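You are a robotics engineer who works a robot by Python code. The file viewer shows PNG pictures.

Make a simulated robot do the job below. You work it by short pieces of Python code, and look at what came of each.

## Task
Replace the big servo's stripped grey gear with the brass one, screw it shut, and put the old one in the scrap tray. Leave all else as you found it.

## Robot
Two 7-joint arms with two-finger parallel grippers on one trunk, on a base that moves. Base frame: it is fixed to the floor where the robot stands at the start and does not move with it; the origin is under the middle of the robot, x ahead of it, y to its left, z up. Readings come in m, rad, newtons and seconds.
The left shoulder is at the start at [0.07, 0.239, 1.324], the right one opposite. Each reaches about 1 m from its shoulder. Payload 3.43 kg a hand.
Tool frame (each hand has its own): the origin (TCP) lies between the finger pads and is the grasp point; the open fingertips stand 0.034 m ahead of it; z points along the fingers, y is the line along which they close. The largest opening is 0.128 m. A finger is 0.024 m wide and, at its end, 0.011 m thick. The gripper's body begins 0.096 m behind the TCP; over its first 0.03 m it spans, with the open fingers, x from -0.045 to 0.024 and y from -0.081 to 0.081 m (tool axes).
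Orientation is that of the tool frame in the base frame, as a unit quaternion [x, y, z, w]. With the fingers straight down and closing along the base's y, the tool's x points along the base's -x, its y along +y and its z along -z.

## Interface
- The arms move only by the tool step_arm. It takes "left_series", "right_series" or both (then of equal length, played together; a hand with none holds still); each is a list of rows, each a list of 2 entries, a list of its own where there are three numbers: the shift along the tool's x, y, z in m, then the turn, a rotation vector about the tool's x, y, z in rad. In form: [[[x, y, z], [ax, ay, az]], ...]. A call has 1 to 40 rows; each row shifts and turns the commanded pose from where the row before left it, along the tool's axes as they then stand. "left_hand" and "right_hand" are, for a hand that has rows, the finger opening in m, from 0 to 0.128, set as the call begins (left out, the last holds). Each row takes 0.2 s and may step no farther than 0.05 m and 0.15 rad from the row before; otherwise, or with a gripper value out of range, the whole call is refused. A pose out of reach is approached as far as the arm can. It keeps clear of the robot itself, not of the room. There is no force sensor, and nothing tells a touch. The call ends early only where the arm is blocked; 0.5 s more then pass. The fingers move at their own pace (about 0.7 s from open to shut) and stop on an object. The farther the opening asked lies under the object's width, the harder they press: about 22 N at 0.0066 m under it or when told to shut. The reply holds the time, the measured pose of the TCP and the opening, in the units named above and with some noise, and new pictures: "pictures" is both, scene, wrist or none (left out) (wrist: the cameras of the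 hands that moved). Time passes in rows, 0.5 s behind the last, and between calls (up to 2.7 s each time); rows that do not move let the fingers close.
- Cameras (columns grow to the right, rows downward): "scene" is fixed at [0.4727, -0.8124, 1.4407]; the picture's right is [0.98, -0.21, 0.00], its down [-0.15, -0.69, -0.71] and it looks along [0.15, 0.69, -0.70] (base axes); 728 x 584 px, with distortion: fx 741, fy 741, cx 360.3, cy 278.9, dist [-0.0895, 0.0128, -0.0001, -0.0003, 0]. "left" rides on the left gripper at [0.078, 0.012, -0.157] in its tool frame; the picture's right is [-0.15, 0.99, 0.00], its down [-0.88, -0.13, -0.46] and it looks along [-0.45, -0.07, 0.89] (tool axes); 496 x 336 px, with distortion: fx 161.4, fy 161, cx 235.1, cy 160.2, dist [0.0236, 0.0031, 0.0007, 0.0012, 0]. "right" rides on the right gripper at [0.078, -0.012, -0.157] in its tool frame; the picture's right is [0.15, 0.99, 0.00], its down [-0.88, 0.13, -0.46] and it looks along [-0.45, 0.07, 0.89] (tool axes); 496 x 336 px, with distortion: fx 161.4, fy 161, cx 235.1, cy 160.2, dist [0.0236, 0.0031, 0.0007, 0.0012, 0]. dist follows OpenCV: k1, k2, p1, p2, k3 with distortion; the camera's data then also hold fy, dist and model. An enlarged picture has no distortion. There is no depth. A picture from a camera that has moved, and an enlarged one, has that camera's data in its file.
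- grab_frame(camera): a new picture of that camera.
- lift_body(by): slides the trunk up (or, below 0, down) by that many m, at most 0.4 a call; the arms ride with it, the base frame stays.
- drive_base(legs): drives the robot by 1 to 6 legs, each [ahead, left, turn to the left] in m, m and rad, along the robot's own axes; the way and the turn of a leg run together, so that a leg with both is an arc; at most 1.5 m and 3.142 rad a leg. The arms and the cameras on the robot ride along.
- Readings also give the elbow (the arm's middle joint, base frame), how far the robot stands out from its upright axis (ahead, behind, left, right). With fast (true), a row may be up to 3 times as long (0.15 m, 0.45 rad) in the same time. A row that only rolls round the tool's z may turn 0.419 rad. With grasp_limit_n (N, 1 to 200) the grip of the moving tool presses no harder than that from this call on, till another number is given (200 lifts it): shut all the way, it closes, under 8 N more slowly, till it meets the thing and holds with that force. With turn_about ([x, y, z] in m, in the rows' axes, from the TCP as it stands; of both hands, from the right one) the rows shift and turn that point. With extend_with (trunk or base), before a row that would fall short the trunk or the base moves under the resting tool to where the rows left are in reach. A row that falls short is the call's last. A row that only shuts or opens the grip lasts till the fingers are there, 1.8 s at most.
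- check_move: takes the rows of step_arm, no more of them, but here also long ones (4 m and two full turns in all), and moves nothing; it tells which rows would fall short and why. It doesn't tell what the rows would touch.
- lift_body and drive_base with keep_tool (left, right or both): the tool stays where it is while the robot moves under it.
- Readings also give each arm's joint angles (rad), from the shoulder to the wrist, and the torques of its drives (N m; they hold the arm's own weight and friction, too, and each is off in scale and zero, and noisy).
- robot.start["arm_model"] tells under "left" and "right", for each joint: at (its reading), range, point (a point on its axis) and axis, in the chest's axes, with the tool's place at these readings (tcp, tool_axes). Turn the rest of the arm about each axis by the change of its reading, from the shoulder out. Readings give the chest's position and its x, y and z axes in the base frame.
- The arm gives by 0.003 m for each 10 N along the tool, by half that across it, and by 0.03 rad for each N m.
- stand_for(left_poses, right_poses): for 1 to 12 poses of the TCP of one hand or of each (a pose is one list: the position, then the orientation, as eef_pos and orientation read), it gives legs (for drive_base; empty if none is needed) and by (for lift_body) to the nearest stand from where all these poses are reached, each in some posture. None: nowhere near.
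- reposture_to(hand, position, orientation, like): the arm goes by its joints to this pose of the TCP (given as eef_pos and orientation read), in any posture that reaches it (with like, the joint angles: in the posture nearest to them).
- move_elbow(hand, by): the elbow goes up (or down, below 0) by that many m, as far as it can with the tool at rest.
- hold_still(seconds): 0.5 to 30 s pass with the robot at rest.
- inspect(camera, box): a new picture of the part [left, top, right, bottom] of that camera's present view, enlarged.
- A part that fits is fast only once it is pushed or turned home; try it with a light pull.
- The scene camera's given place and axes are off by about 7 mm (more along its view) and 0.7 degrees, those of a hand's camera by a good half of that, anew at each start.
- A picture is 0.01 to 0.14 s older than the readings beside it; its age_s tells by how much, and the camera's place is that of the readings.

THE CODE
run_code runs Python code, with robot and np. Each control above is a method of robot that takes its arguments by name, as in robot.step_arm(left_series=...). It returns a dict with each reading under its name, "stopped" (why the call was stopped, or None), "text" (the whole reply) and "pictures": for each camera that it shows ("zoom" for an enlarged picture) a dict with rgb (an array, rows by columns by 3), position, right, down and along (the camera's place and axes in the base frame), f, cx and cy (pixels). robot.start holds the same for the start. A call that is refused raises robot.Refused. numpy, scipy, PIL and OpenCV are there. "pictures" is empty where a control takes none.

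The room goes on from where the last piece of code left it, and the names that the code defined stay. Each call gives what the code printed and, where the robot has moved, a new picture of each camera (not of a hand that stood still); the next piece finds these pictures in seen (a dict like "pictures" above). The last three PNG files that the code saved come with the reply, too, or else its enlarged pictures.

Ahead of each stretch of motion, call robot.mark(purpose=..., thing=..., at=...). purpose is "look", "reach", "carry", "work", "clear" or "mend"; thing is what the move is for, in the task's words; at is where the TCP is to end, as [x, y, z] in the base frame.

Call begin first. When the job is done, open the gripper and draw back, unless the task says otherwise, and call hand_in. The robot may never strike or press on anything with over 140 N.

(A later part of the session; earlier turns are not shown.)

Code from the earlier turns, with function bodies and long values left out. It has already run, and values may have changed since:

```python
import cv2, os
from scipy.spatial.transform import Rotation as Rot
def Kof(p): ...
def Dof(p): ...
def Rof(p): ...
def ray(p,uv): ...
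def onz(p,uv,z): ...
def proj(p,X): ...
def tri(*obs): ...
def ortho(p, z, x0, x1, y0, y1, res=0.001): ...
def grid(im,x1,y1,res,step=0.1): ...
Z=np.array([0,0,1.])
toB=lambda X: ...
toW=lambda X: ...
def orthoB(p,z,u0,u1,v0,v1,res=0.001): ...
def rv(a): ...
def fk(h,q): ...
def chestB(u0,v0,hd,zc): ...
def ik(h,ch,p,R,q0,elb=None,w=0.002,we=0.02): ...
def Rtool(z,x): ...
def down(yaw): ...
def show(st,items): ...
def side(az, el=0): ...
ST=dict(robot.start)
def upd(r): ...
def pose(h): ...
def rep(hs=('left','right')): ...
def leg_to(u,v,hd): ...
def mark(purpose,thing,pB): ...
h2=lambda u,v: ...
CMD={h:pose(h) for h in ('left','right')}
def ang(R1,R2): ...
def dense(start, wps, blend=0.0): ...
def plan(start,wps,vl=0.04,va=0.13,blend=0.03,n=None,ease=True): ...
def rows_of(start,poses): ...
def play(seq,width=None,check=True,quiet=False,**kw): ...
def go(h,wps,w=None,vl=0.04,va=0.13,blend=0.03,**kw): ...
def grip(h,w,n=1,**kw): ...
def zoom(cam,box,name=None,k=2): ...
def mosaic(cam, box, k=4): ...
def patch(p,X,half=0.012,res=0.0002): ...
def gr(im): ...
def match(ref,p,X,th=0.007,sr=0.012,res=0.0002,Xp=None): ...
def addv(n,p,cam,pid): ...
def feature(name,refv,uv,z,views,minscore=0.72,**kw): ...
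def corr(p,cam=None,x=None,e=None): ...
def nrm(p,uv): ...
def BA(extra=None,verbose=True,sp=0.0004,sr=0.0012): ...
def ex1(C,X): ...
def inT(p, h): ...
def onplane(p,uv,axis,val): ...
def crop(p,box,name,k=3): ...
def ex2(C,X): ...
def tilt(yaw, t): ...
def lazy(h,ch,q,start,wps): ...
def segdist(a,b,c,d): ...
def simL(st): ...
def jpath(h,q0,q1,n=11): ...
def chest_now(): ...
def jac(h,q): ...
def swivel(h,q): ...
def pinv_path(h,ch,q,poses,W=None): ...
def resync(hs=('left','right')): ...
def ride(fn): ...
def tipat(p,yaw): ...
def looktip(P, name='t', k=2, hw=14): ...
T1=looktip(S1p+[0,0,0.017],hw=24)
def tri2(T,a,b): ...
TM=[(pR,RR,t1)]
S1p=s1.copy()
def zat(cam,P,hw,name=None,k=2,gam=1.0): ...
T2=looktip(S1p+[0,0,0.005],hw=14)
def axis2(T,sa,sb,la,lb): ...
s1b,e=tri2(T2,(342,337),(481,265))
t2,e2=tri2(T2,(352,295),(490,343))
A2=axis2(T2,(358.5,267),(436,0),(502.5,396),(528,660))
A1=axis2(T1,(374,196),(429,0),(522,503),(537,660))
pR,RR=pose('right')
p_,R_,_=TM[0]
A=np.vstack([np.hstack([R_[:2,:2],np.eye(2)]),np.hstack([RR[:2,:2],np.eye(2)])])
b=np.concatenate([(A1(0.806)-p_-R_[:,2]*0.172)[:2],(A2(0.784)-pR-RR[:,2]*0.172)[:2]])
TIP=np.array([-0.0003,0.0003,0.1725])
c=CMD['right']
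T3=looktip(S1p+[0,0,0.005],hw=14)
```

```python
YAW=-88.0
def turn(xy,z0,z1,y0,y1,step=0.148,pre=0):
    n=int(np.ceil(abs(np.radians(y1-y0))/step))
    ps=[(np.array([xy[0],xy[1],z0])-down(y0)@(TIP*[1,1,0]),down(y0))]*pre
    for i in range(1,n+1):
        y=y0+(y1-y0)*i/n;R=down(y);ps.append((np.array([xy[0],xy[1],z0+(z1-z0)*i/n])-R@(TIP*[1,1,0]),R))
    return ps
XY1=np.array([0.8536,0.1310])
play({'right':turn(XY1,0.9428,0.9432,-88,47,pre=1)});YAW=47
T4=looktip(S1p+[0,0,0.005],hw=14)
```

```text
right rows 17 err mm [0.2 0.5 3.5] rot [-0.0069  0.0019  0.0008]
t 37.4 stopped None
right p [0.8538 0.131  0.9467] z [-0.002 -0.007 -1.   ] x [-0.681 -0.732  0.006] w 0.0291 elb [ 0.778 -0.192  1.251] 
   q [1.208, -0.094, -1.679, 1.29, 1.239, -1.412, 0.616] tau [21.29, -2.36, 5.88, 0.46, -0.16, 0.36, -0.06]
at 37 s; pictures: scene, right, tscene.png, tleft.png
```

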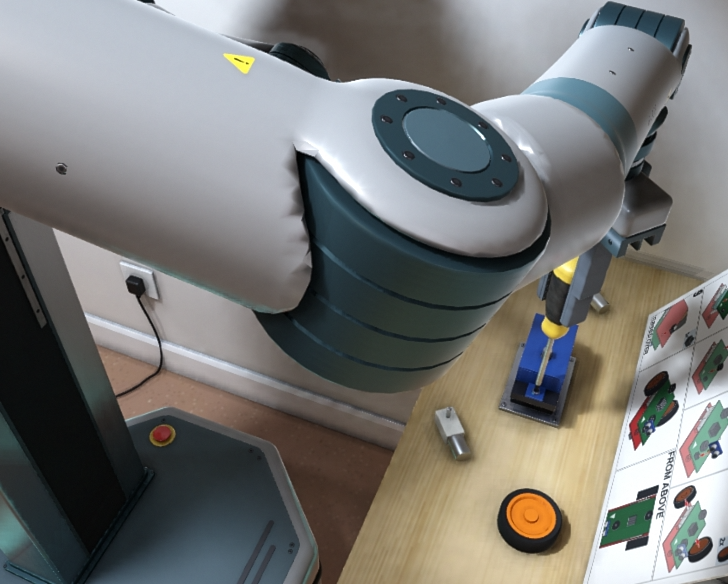

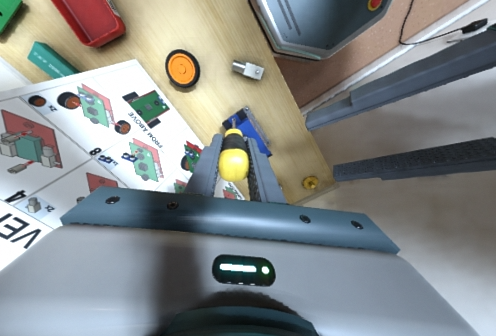

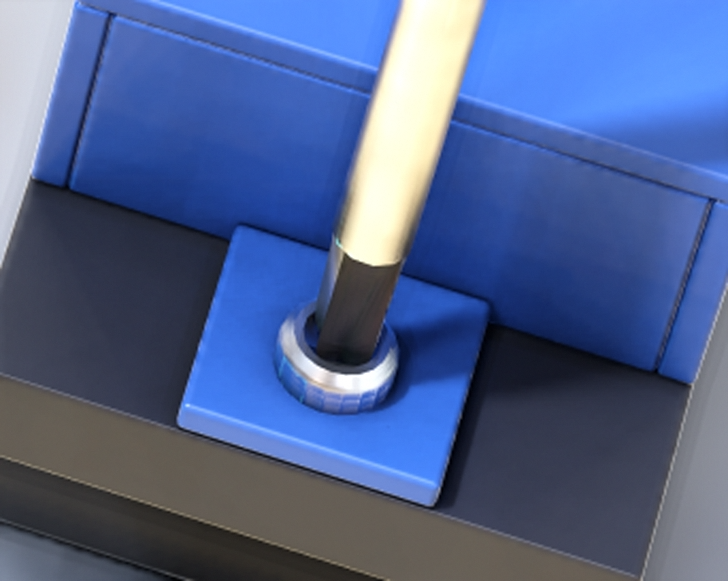

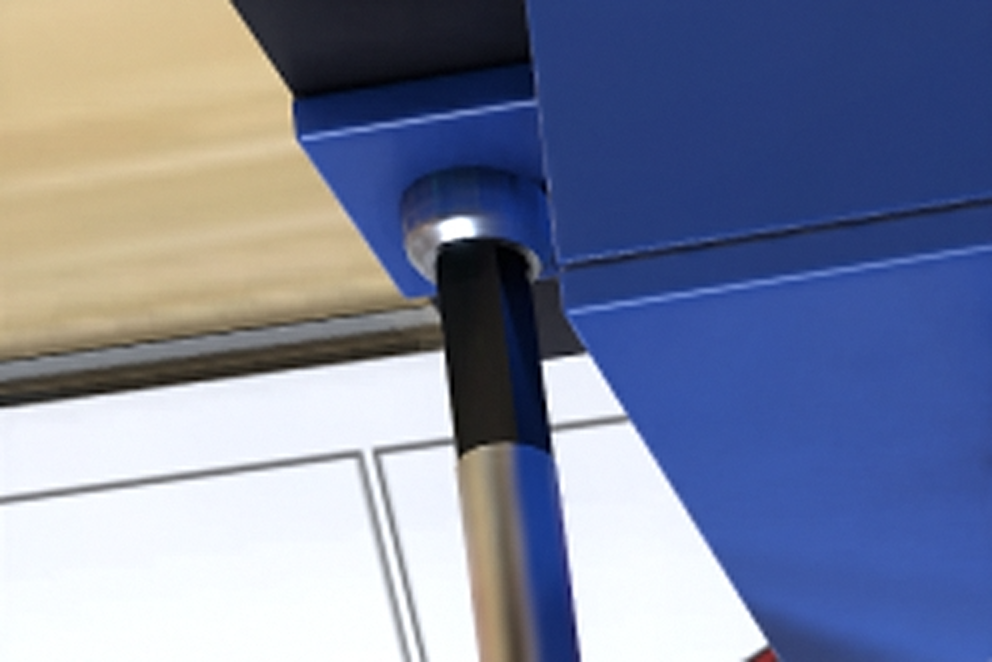

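```python
def shift(a,b,box):
    l,t,r,bt=box;A=gr(a['rgb']);B=gr(b['rgb']);T=A[t:bt,l:r];m=70;I=B[t-m:bt+m,l-m:r+m]
    num=sum(cv2.matchTemplate(I[...,i].copy(),T[...,i].copy(),cv2.TM_CCORR) for i in range(6))
    den=np.sqrt(cv2.matchTemplate((I**2).sum(2),np.ones(T.shape[:2],'f4'),cv2.TM_CCORR)*(T**2).sum());s=num/den
    i,j=np.unravel_index(s.argmax(),s.shape)
    i=min(max(i,1),s.shape[0]-2);j=min(max(j,1),s.shape[1]-2)
    di=0.5*(s[i-1,j]-s[i+1,j])/(s[i-1,j]-2*s[i,j]+s[i+1,j]);dj=0.5*(s[i,j-1]-s[i,j+1])/(s[i,j-1]-2*s[i,j]+s[i,j+1])
    return np.array([j+dj-m,i+di-m]).round(2),round(float(s[i,j]),2)
sc_=corr(T3['scene']);PXZ=(proj(sc_,toW(S1p+[0,0,0.001]))-proj(sc_,toW(S1p)));print('px per mm up',PXZ)
HB=(285,362,395,396);TB=(170,390,260,470)
print('head',shift(T3['scene'],T4['scene'],HB),'tab',shift(T3['scene'],T4['scene'],TB))
play({'right':turn(XY1,0.9432,0.9438,47,250)});YAW=250
T5=looktip(S1p+[0,0,0.005],hw=14)
print('head',shift(T3['scene'],T5['scene'],HB),'tab',shift(T3['scene'],T5['scene'],TB))
```

```text
px per mm up [ 2.2925 -7.9163]
head (array([ 0.5 , -1.94]), 0.95) tab (array([ 1.14, -2.09]), 0.92)
right rows 24 err mm [-0.6  0.3  4.2] rot [-0.004  -0.0019  0.0008]
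t 42.7 stopped None
right p [0.8528 0.1317 0.948 ] z [ 0.002 -0.004 -1.   ] x [ 0.341  0.94  -0.003] w 0.0291 elb [ 0.793 -0.177  1.303] 
   q [1.367, -0.126, -1.904, 1.304, 1.442, -1.229, -2.871] tau [20.97, -1.2, 5.57, -1.33, -0.28, 0.39, -0.01]
head (array([ 1.57, -5.48]), 0.96) tab (array([ 1.13, -2.08]), 0.91)
at 43 s; pictures: scene, right, tscene.png, tleft.png
```

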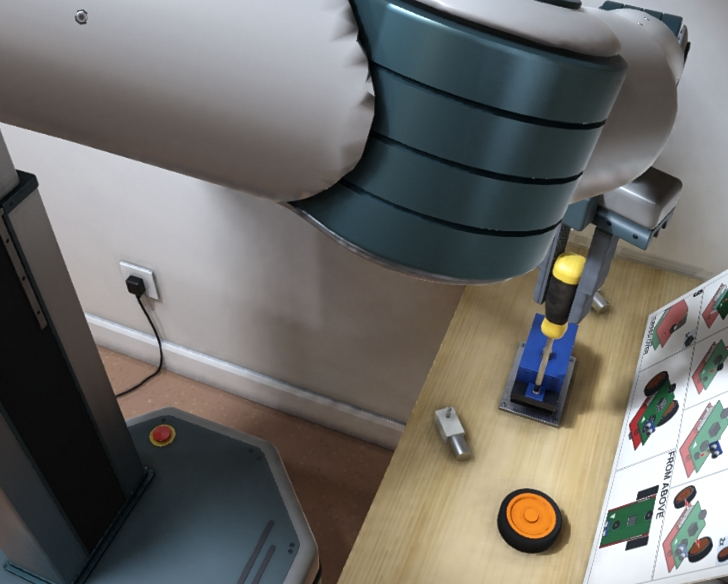

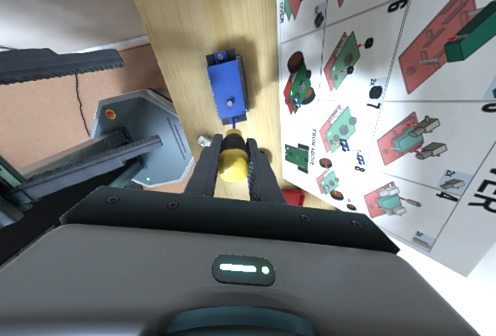

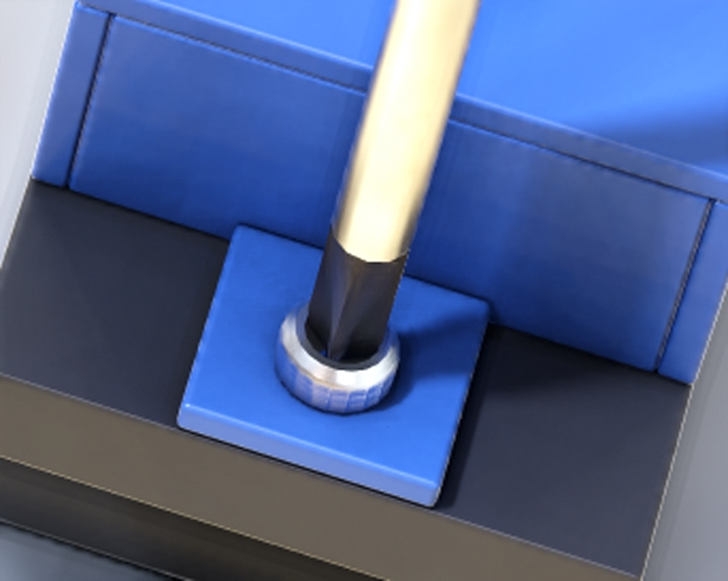

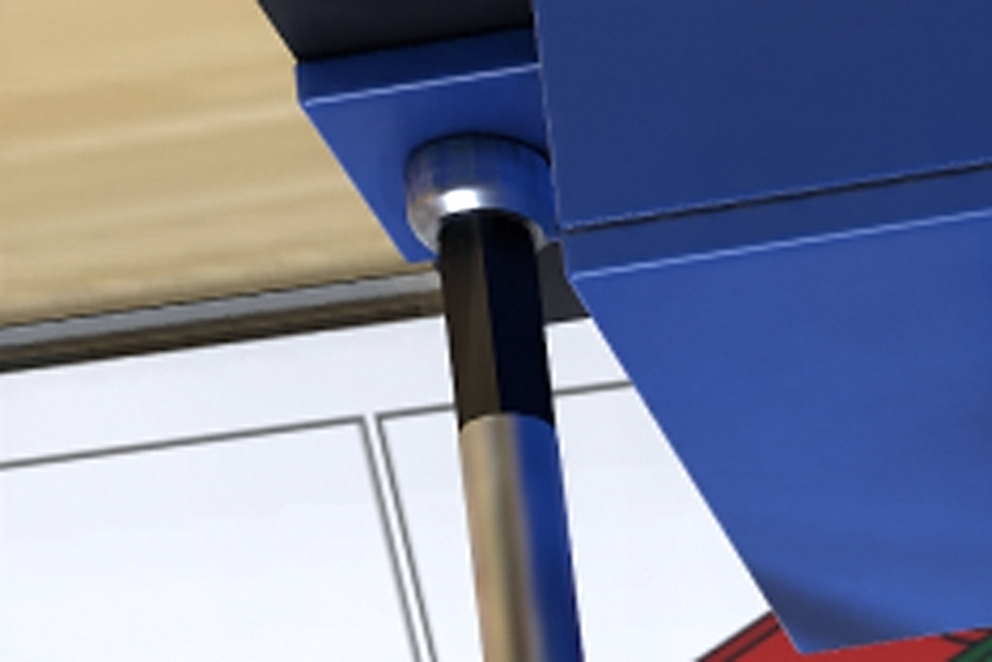

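```python
def at(xy,z,y): R=down(y);return (np.array([xy[0],xy[1],z])-R@(TIP*[1,1,0]),R)
def rewind(xy,zseat,y0,y1,push=0.004):
    # lift out, roll back, go in again; zseat = TCP height with the tip seated
    up=at(xy,zseat+0.008,y0);ps=[at(xy,zseat+0.002,y0),up]
    n=int(np.ceil(abs(np.radians(y1-y0))/0.41))
    ps+=[(up[0],down(y0+(y1-y0)*i/n)) for i in range(1,n+1)]
    ps+=[at(xy,zseat+0.006,y1),at(xy,zseat+0.003,y1),at(xy,zseat-0.0005,y1),at(xy,zseat-push,y1)]
    return play({'right':ps},quiet=True)
def state(tag=''):
    p,R=pose('right');print(tag,'t',ST['time'],'tip',(p+R@TIP).round(4),'z',p[2].round(4),'give',round((p[2]-CMD['right'][0][2])*1000,1),'yawerr',Rot.from_matrix(R@CMD['right'][1].T).as_rotvec()[2].round(3),'q7',ST['right_joint angles'][6],'tau',ST['right_joint torques'])
def rise(T,ref=None):
    ref=ref or T3;h=shift(ref['scene'],T['scene'],HB);t=shift(ref['scene'],T['scene'],TB)
    print('head up mm',round(float(h[0]@PXZ/(PXZ@PXZ)),2),h,'tab',round(float(t[0]@PXZ/(PXZ@PXZ)),2),t)
rewind(XY1,0.9478,250,-23);state('in')
Ti=looktip(S1p+[0,0,0.005],'i',hw=14);rise(Ti)
```

```text
in t 46.6 tip [0.8538 0.1306 0.7762] z 0.9487 give 4.9 yawerr 0.006 q7 1.813 tau [19.81, -2.3, 5.46, 0.44, -0.27, 0.28, -0.05]
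head up mm 0.71 (array([ 1.87, -5.54]), 0.97) tab 0.29 (array([ 1.16, -2.11]), 0.92)
at 47 s; pictures: scene, right, iscene.png, ileft.png
```

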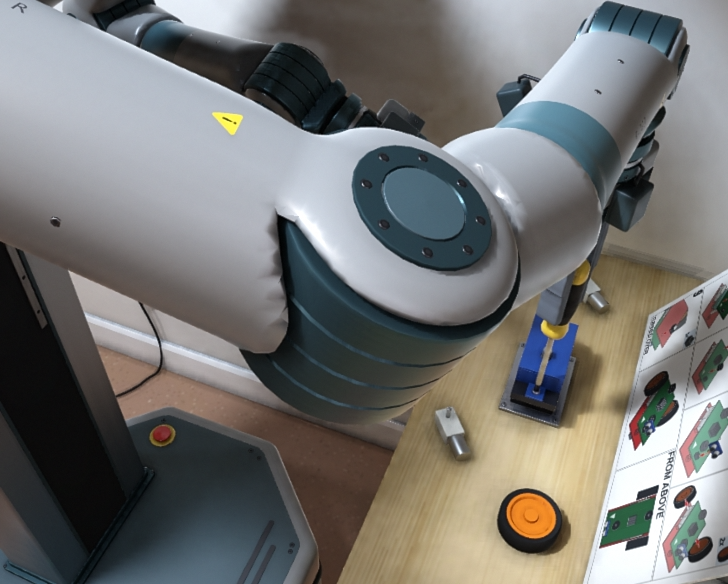

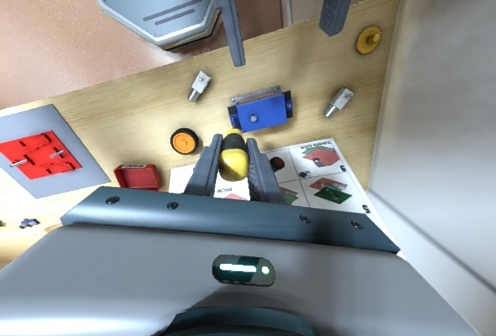

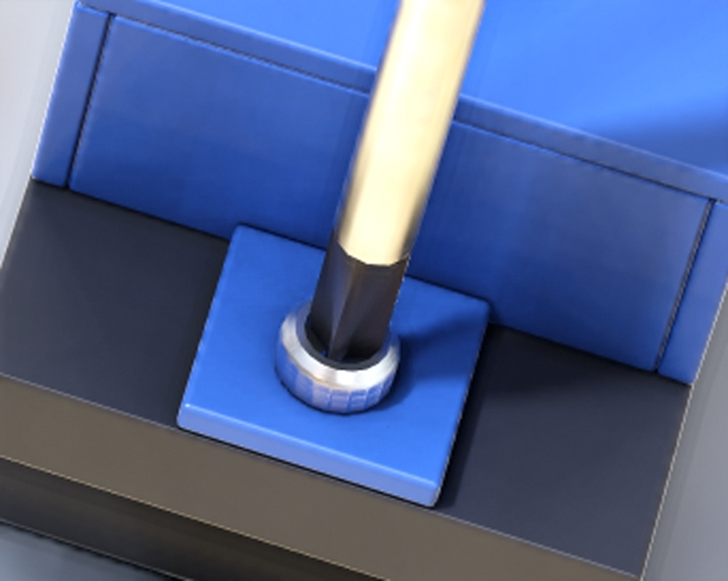

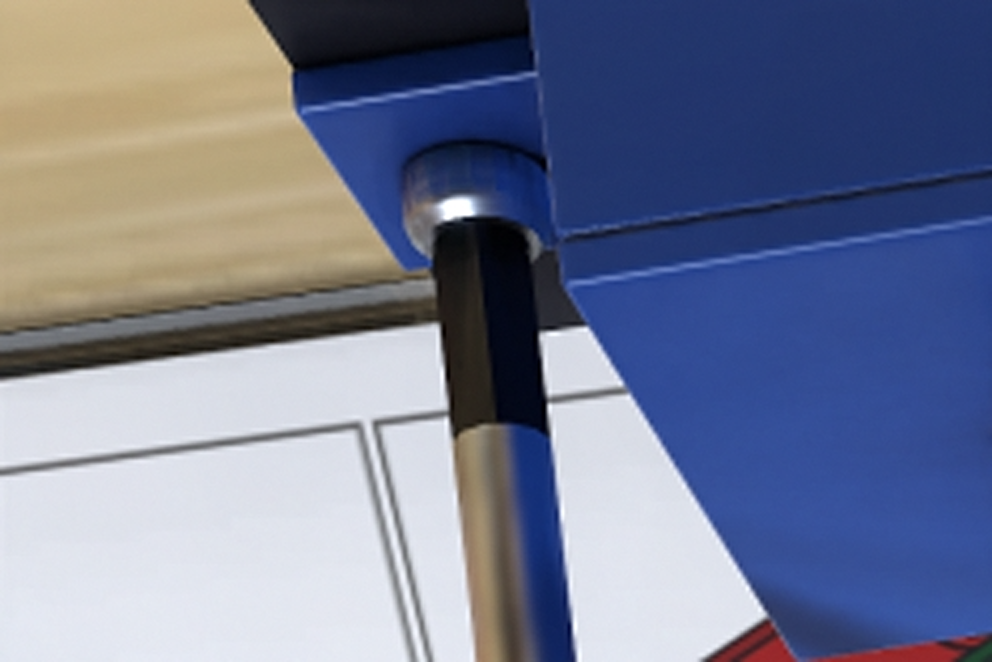

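```python
play({'right':turn(XY1,0.9445,0.9452,-23,250)},quiet=True);state('end')
Te=looktip(S1p+[0,0,0.005],'e',hw=14);rise(Te)
```

```text
end t 53.7 tip [0.8533 0.1306 0.7756] z 0.9481 give 2.9 yawerr 0.003 q7 -2.876 tau [20.79, -0.11, 5.26, -1.17, -0.09, 0.18, -0.03]
head up mm 1.3 (array([  3.26, -10.18]), 0.95) tab 0.28 (array([ 1.11, -2.08]), 0.91)
at 54 s; pictures: scene, right, escene.png, eleft.png
```

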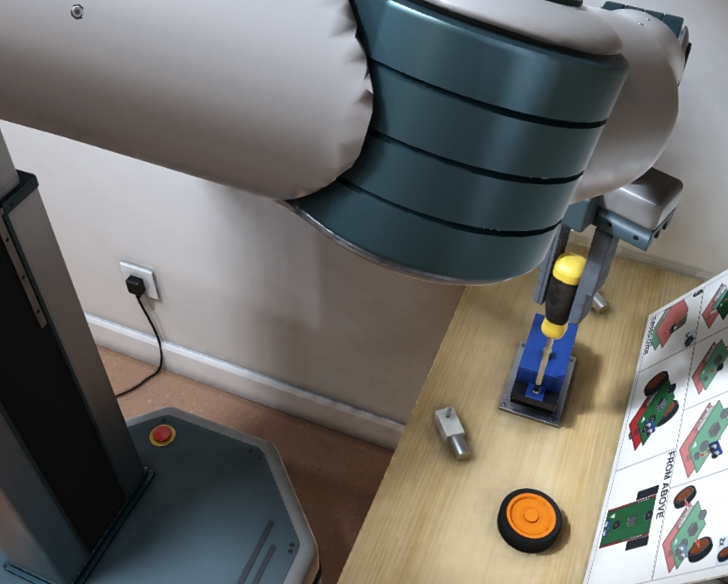

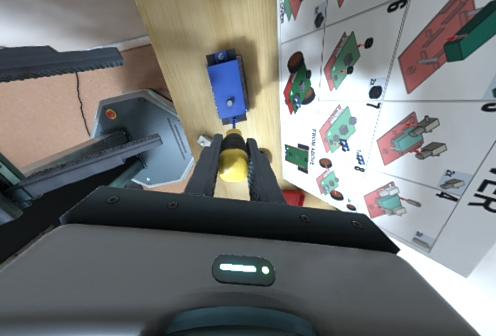

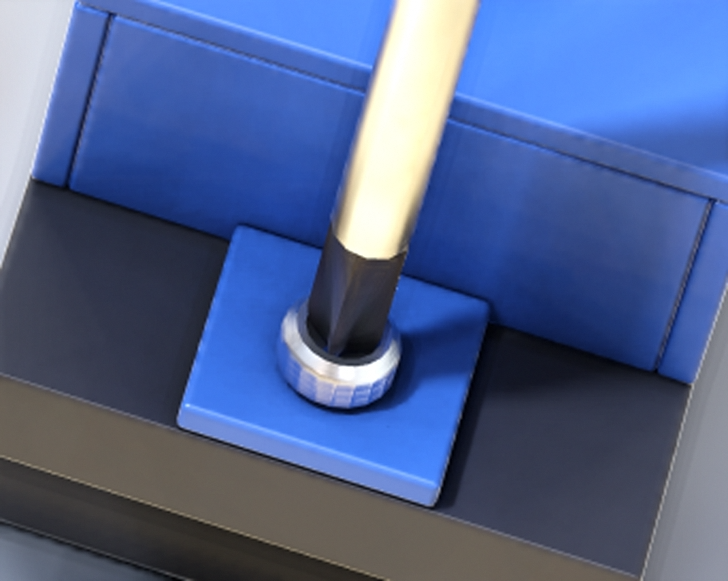

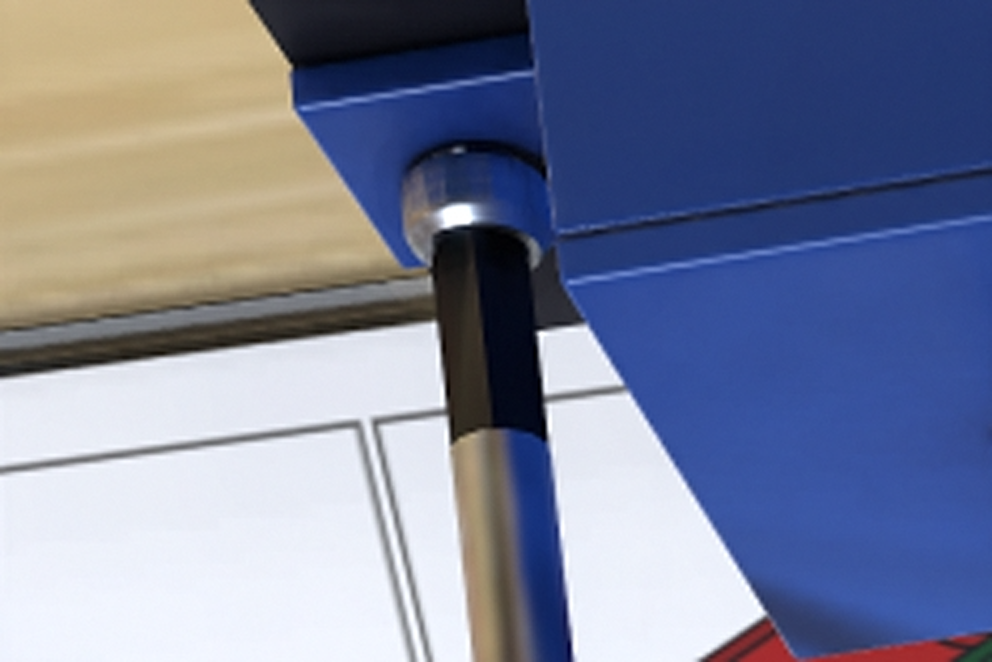

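```python
rewind(XY1,0.9486,250,-23,push=0.0035);state('in')
Ti=looktip(S1p+[0,0,0.005],'i',hw=14);rise(Ti)
if pose('right')[0][2]<0.9502:
    play({'right':turn(XY1,0.9451,0.9457,-23,250)},quiet=True);state('end')
    Te=looktip(S1p+[0,0,0.005],'e',hw=14);rise(Te)
```

```text
in t 57.5 tip [0.8528 0.1301 0.7765] z 0.949 give 3.9 yawerr 0.001 q7 1.829 tau [20.41, -2.08, 5.17, 0.26, -0.25, 0.08, -0.02]
head up mm 1.31 (array([  3.31, -10.25]), 0.95) tab 0.28 (array([ 1.16, -2.1 ]), 0.92)
end t 64.6 tip [0.8543 0.1316 0.7771] z 0.9496 give 3.9 yawerr -0.003 q7 -2.866 tau [19.33, 0.05, 4.59, -1.15, -0.06, 0.2, -0.04]
head up mm 1.92 (array([  4.93, -15.02]), 0.93) tab 0.28 (array([ 1.12, -2.08]), 0.91)
at 65 s; pictures: scene, ileft.png, escene.png, eleft.png
```

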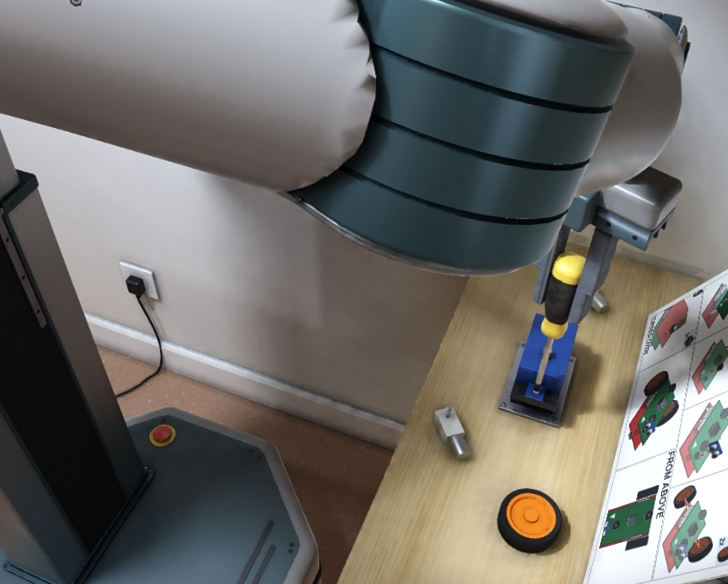

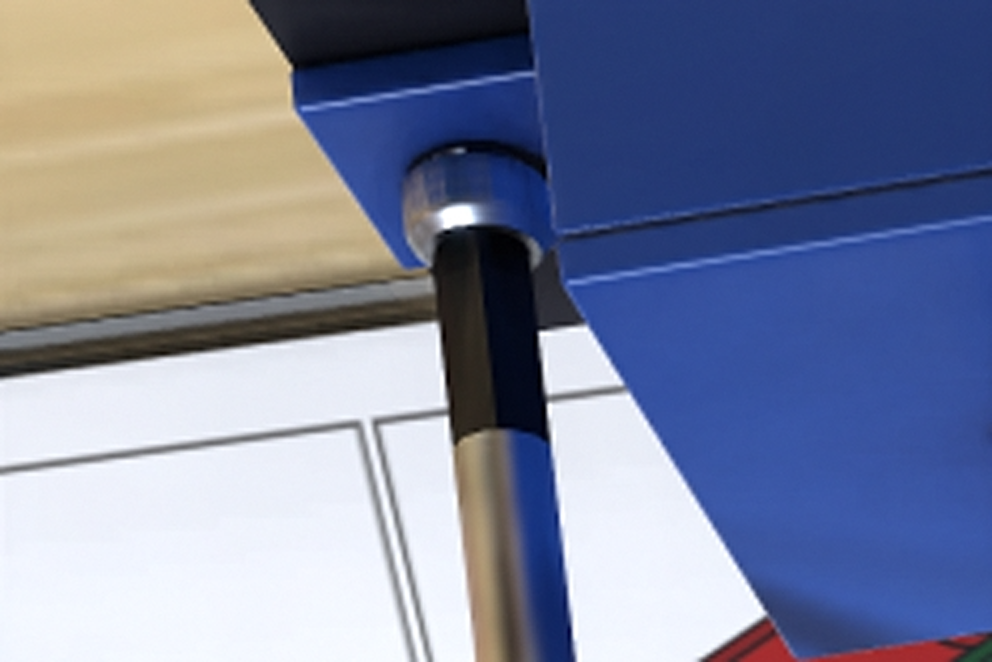

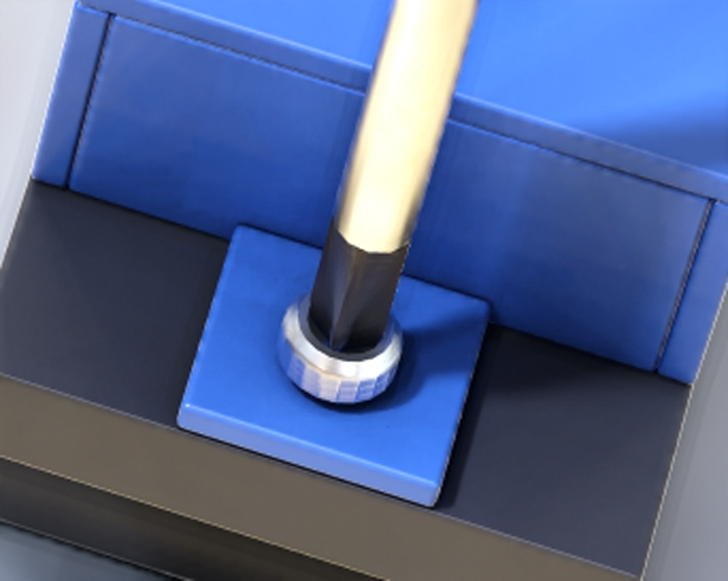

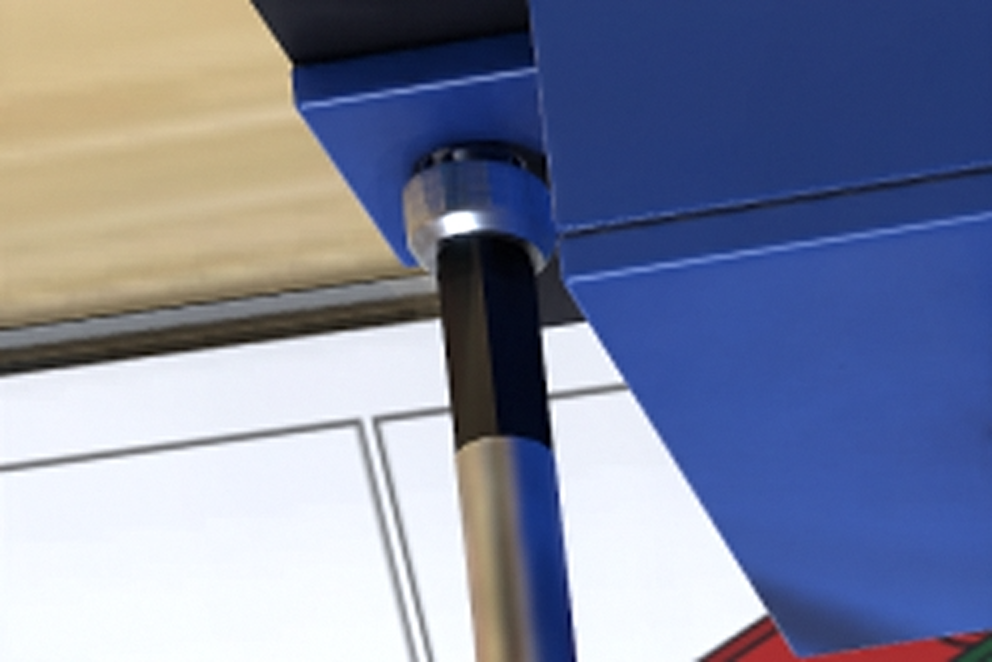

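```python
def liftout(xy,zseat,y): return play({'right':[at(xy,zseat+0.002,y),at(xy,zseat+0.008,y)]},quiet=True)
def reseat(xy,zseat,y0,y1,push=0.0035):
    n=int(np.ceil(abs(np.radians(y1-y0))/0.41));p=CMD['right'][0]
    ps=[(p,down(y0+(y1-y0)*i/n)) for i in range(1,n+1)]
    ps+=[at(xy,zseat+0.006,y1),at(xy,zseat+0.003,y1),at(xy,zseat-0.0005,y1),at(xy,zseat-push,y1)]
    return play({'right':ps},quiet=True)
liftout(XY1,0.9493,250);state('out')
To=looktip(S1p+[0,0,0.005],'o',hw=14);rise(To)
```

```text
out t 65.5 tip [0.853  0.1289 0.7818] z 0.9543 give -3.0 yawerr -0.001 q7 -2.861 tau [26.32, -1.52, 9.52, -1.02, -0.08, 0.02, -0.06]
head up mm 1.93 (array([  4.92, -15.17]), 0.89) tab 0.28 (array([ 1.1 , -2.07]), 0.91)
at 66 s; pictures: scene, right, oscene.png, oleft.png
```

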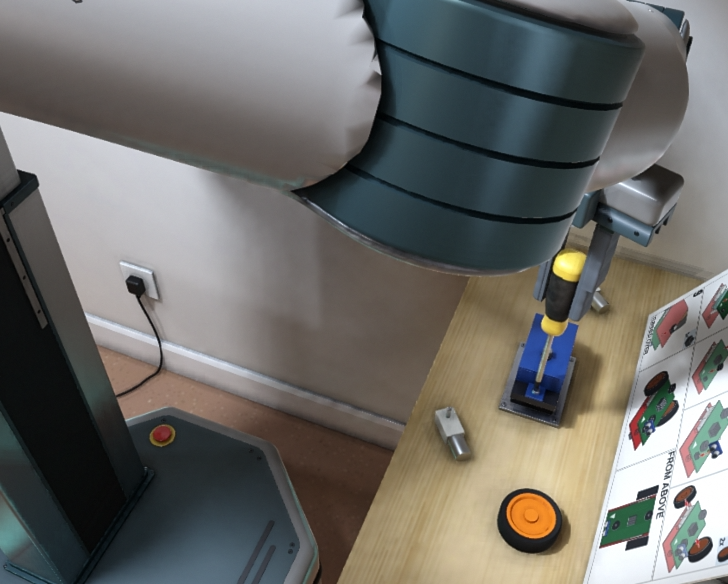

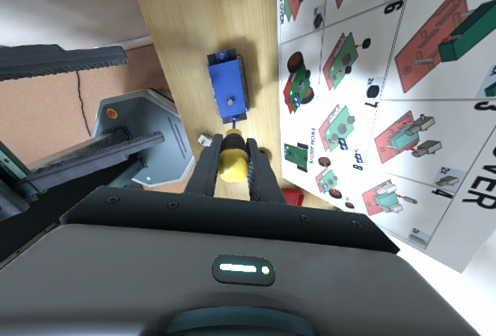

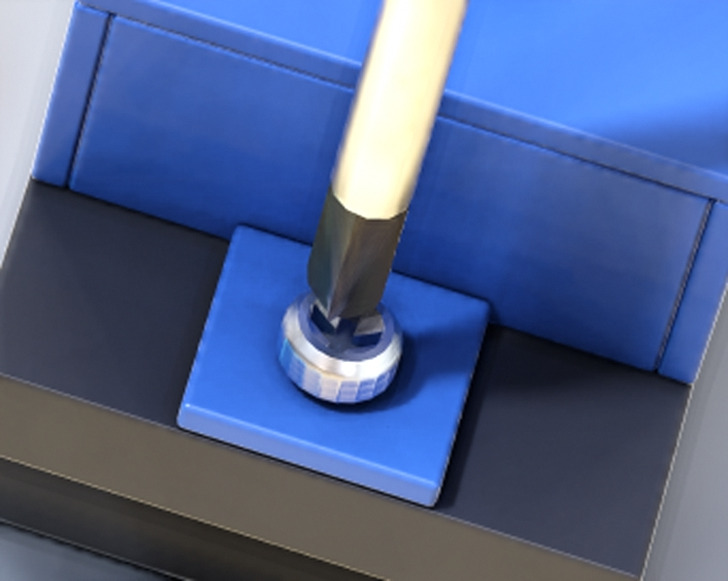

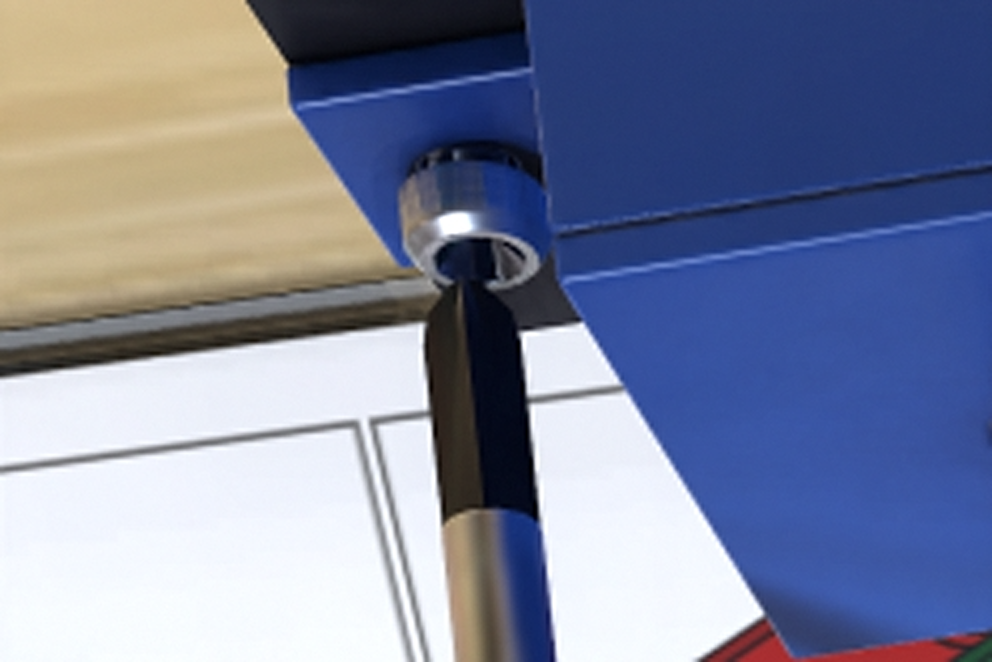

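```python
reseat(XY1,0.9493,250,-23);state('in')
if pose('right')[0][2]<0.951:
    play({'right':turn(XY1,0.9458,0.9464,-23,250)},quiet=True);state('end')
Te=looktip(S1p+[0,0,0.005],'e',hw=14);rise(Te)
```

```text
in t 69.1 tip [0.8515 0.1296 0.7799] z 0.9524 give 6.6 yawerr 0.003 q7 1.831 tau [17.78, -1.69, 3.05, -0.69, -0.41, 0.64, -0.05]
head up mm 1.92 (array([  4.95, -15.06]), 0.89) tab 0.28 (array([ 1.16, -2.1 ]), 0.92)
at 69 s; pictures: scene, right, escene.png, eleft.png
```

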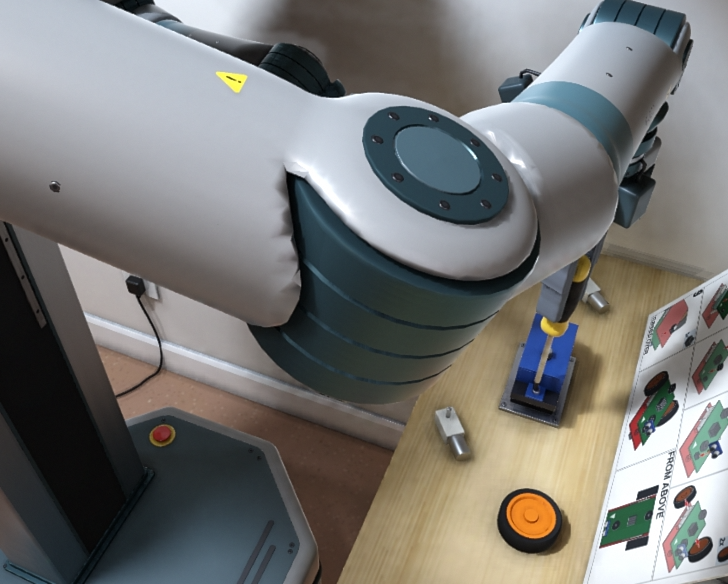

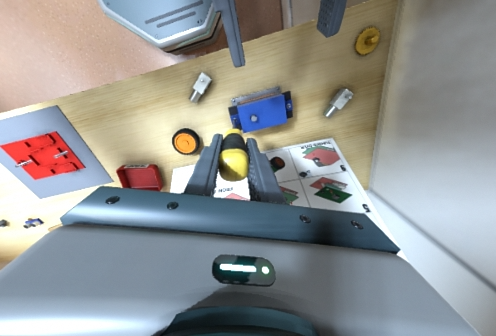

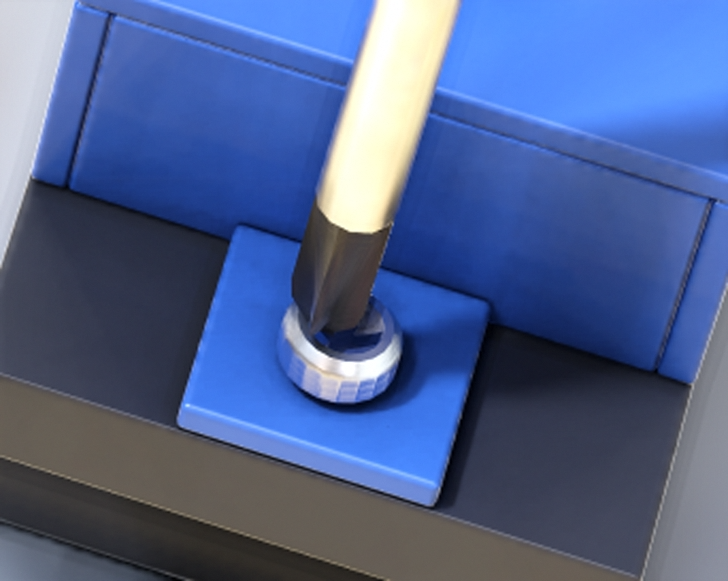

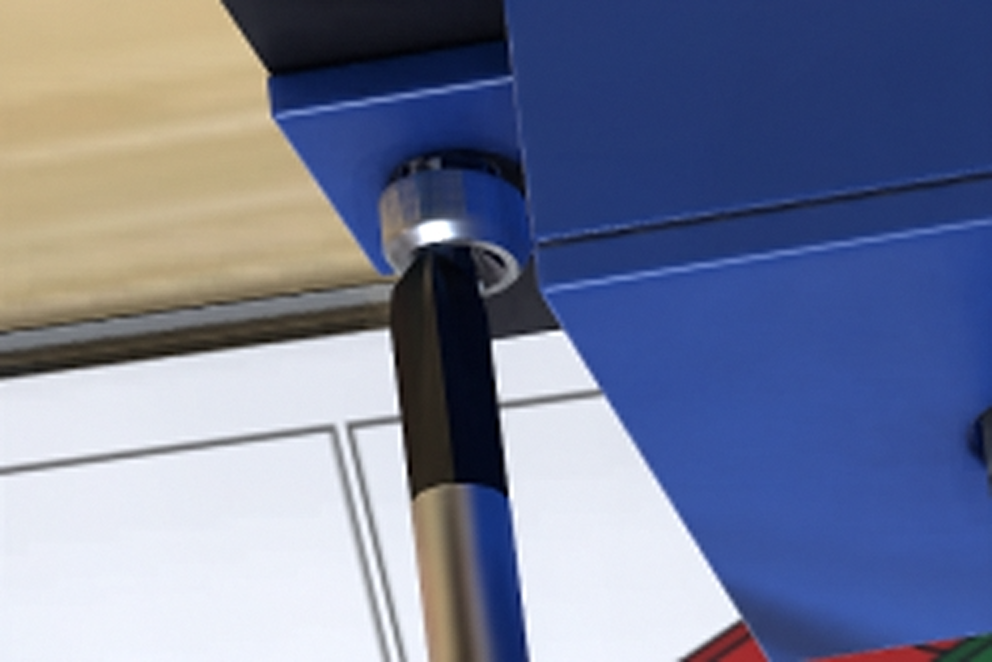

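```python
mark('mend','cover screw',[0.8536,0.131,0.946])
play({'right':[at(XY1,0.952,-23),at(XY1+[0.0005,0.0005],0.957,-23)]},quiet=True);state('up')
Th=looktip(S1p+[0,0,0.005],'h',hw=14)
```

```text
up t 70.2 tip [0.8518 0.1298 0.7825] z 0.955 give -2.0 yawerr 0.001 q7 1.843 tau [25.56, -3.62, 9.28, 1.23, -0.02, 0.17, -0.07]
at 70 s; pictures: scene, hscene.png, hleft.png
```

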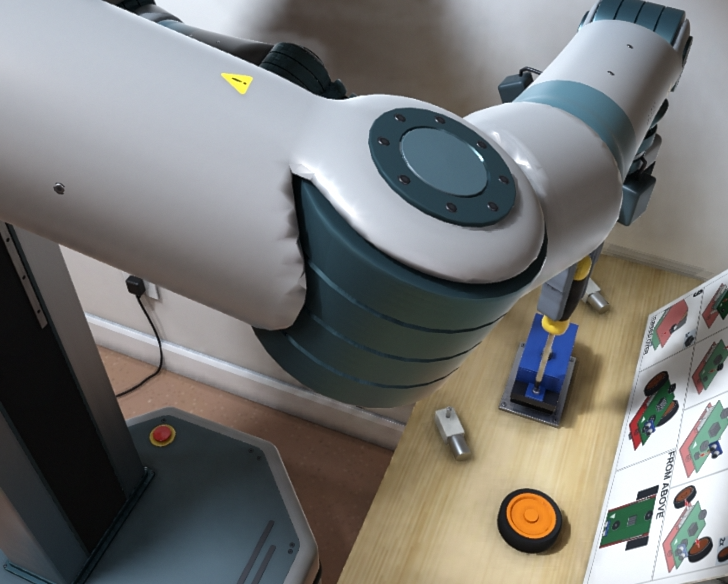

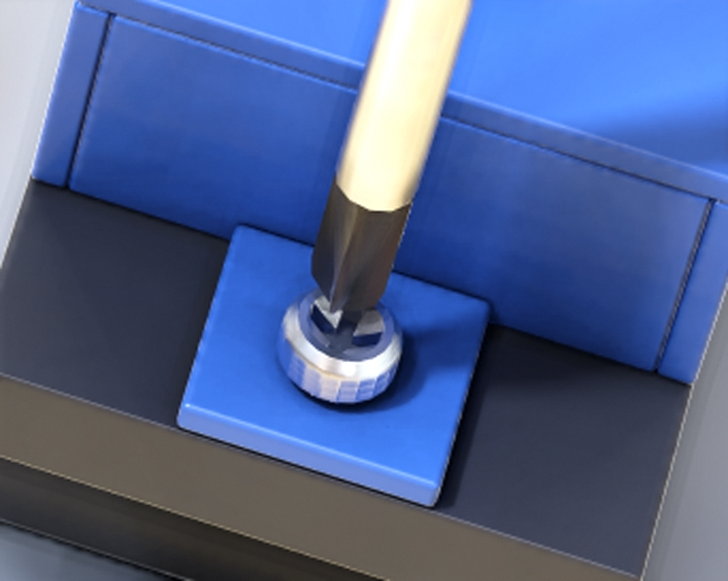

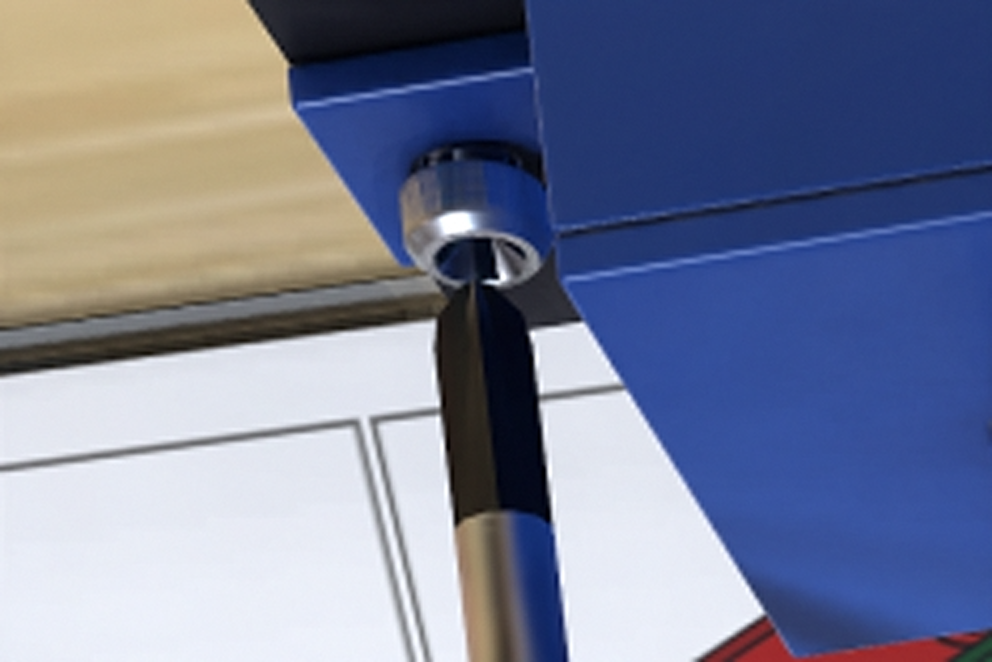

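```python
A=axis2(Th,(348,287),(430,0),(485,342),(515,660));s,e=tri2(Th,(347,322),(485,258));print(A(0.782),s,e,(A(0.782)-s)[:2]*1000)
d=(s-A(0.782))[:2]
xy=XY1+[0.0005,0.0005]+np.clip(d*0.7,-0.001,0.001)
mark('work','cover screw',[0.8536,0.131,0.946])
play({'right':[at(xy,0.9535,-23),at(xy,0.9495,-23),at(xy,0.9458,-23)]},quiet=True);state('in')
if pose('right')[0][2]<0.951:
    XY1=np.array([0.8538,0.1312])
    play({'right':turn(XY1,0.9458,0.9464,-23,250)},quiet=True);state('end')
Te=looktip(S1p+[0,0,0.005],'e',hw=14);rise(Te)
```

```text
[0.853 0.13  0.782] [0.8534 0.1308 0.778 ] [0.0005, 0.0005] [-0.4222 -0.832 ]
in t 71.1 tip [0.8535 0.1297 0.7765] z 0.949 give 3.2 yawerr 0.001 q7 1.829 tau [18.88, -1.95, 4.93, -0.07, -0.2, 0.52, -0.02]
end t 78.2 tip [0.8536 0.1308 0.7773] z 0.9498 give 3.4 yawerr -0.003 q7 -2.866 tau [18.24, 0.23, 3.83, -0.67, -0.27, 0.37, -0.04]
head up mm 2.51 (array([  6.58, -19.66]), 0.91) tab 0.28 (array([ 1.12, -2.08]), 0.91)
at 78 s; pictures: scene, right, escene.png, eleft.png
```

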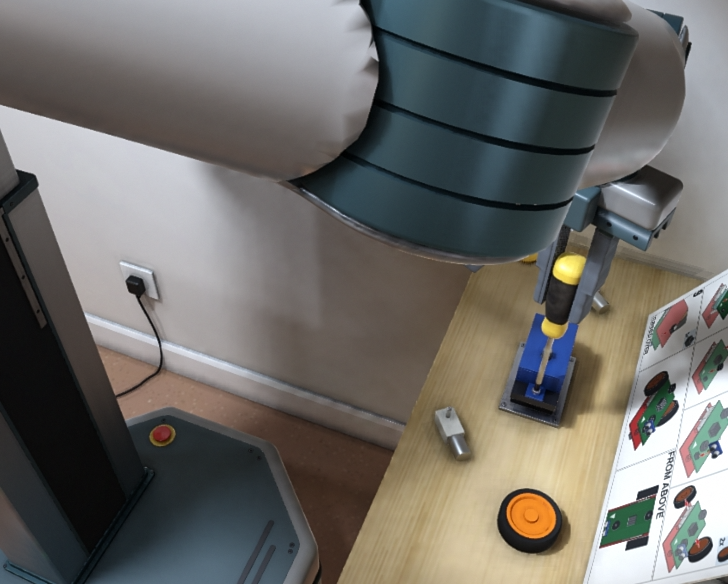

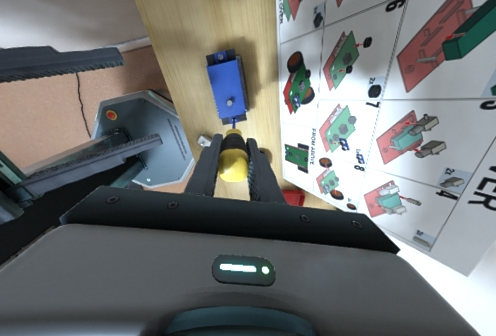

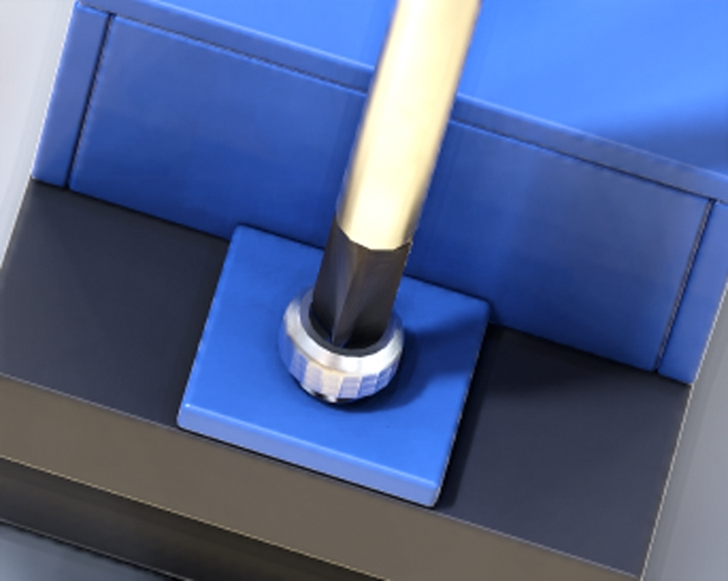

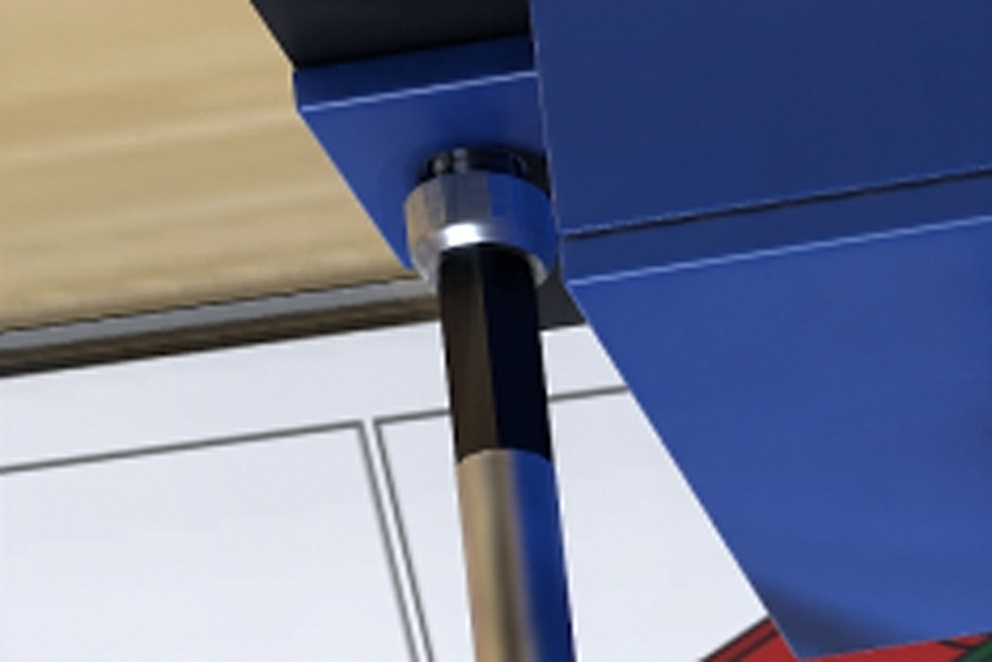

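```python
def shaftline(p,S,z0=0.018,z1=0.032,rng=0.004):
    # lateral offset of the shaft from the vertical through S, seen in picture p; returns (direction, offset)
    q=corr(p);o=toB(q['position']);d=S-o;d[2]=0;d/=np.linalg.norm(d);l=np.cross(Z,d)
    s=np.arange(-rng-0.004,rng+0.004,0.00005);zs=np.linspace(z0,z1,40)
    P=S[None,None]+s[None,:,None]*l+zs[:,None,None]*Z
    uv=proj(q,toW(P.reshape(-1,3))).reshape(len(zs),len(s),2).astype('f4')
    im=cv2.remap(p['rgb'],uv[...,0],uv[...,1],cv2.INTER_LINEAR,borderMode=cv2.BORDER_REPLICATE).astype('f4')
    im=cv2.GaussianBlur(im,(0,0),sigmaX=2,sigmaY=0.1);g=np.sqrt(np.linalg.norm(np.gradient(im,axis=1),axis=2)).mean(0)
    best=max(((g[i]+g[i+w]+min(g[i],g[i+w]),i,w) for w in range(112,124) for i in range(len(s)-w)))
    return l,(s[best[1]]+s[best[1]+best[2]])/2,best[2]*0.05
def shaftoff(T,S,**k):
    a=[shaftline(T[c],S,**k) for c in('scene','left')]
    return np.linalg.solve(np.array([x[0][:2] for x in a]),np.array([x[1] for x in a])),[round(x[2],2) for x in a]
for n,T in dict(T2=T2,T3=T3,T4=T4,T5=T5,Ti=Ti,To=To,Th=Th,Te=Te).items():
    o,w=shaftoff(T,S1p,z0=0.020,z1=0.028);print(n,(o*1000).round(2),w)
```

```text
T2 [-0.35  0.77] [5.8, 6.0]
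T3 [0.08 0.19] [5.75, 6.0]
T4 [0.18 0.47] [5.65, 6.1]
T5 [-0.05 -0.92] [5.7, 6.1]
Ti [-0.03 -1.41] [5.75, 6.05]
To [-0.96 -2.28] [5.7, 6.1]
Th [-0.76 -1.38] [5.8, 6.05]
Te [-0.01 -1.47] [5.7, 6.05]
at 78 s; pictures: none, as the robot has not moved
```

```python
def register(p,ref,box):
    # give p the pose of ref, turned so that a static part (box in ref's pixels) lines up
    s=ref['f']/p['f'];M=np.array([[s,0,ref['cx']-s*p['cx']],[0,s,ref['cy']-s*p['cy']]])
    H,W=ref['rgb'].shape[:2];w=cv2.warpAffine(p['rgb'],M,(W,H),flags=cv2.INTER_CUBIC,borderMode=cv2.BORDER_REPLICATE)
    d,sc=shift(ref,{'rgb':w},box);q=dict(ref);q['rgb']=w;q['cx']=ref['cx']+d[0];q['cy']=ref['cy']+d[1];q['sc']=(d,sc)
    return q
REF1=T2['left'];BOX1=(275,85,375,240);S1c=s1b.copy()
def off1(T):
    T=dict(T);T['left']=register(T['left'],REF1,BOX1);o,w=shaftoff(T,S1c,z0=0.020,z1=0.027);return o,w,T['left']['sc']
for n,T in dict(T2=T2,T3=T3,T4=T4,T5=T5,Ti=Ti,To=To,Th=Th,Te=Te).items():
    o,w,sc=off1(T);print(n,(o*1000).round(2),w,sc)
```

```text
T2 [-0.52  0.76] [5.75, 6.0] (array([ 0., -0.]), 1.0)
T3 [-0.12  0.11] [5.75, 6.05] (array([ 5.91, -3.  ]), 0.96)
T4 [0.   0.34] [5.6, 6.15] (array([ 4.77, -1.51]), 0.95)
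T5 [-0.2   0.18] [5.7, 6.05] (array([ 7.84, -6.72]), 0.95)
Ti [-0.18 -0.  ] [5.75, 6.0] (array([3.79, 0.06]), 0.96)
To [-1.1  -0.74] [5.7, 6.1] (array([-0.39, -2.73]), 0.96)
Th [-0.93 -0.09] [5.75, 6.05] (array([ 0.8 , -3.25]), 0.97)
Te [-0.18 -0.08] [5.65, 6.05] (array([ 5.24, -0.12]), 0.96)
at 78 s; pictures: none, as the robot has not moved
```

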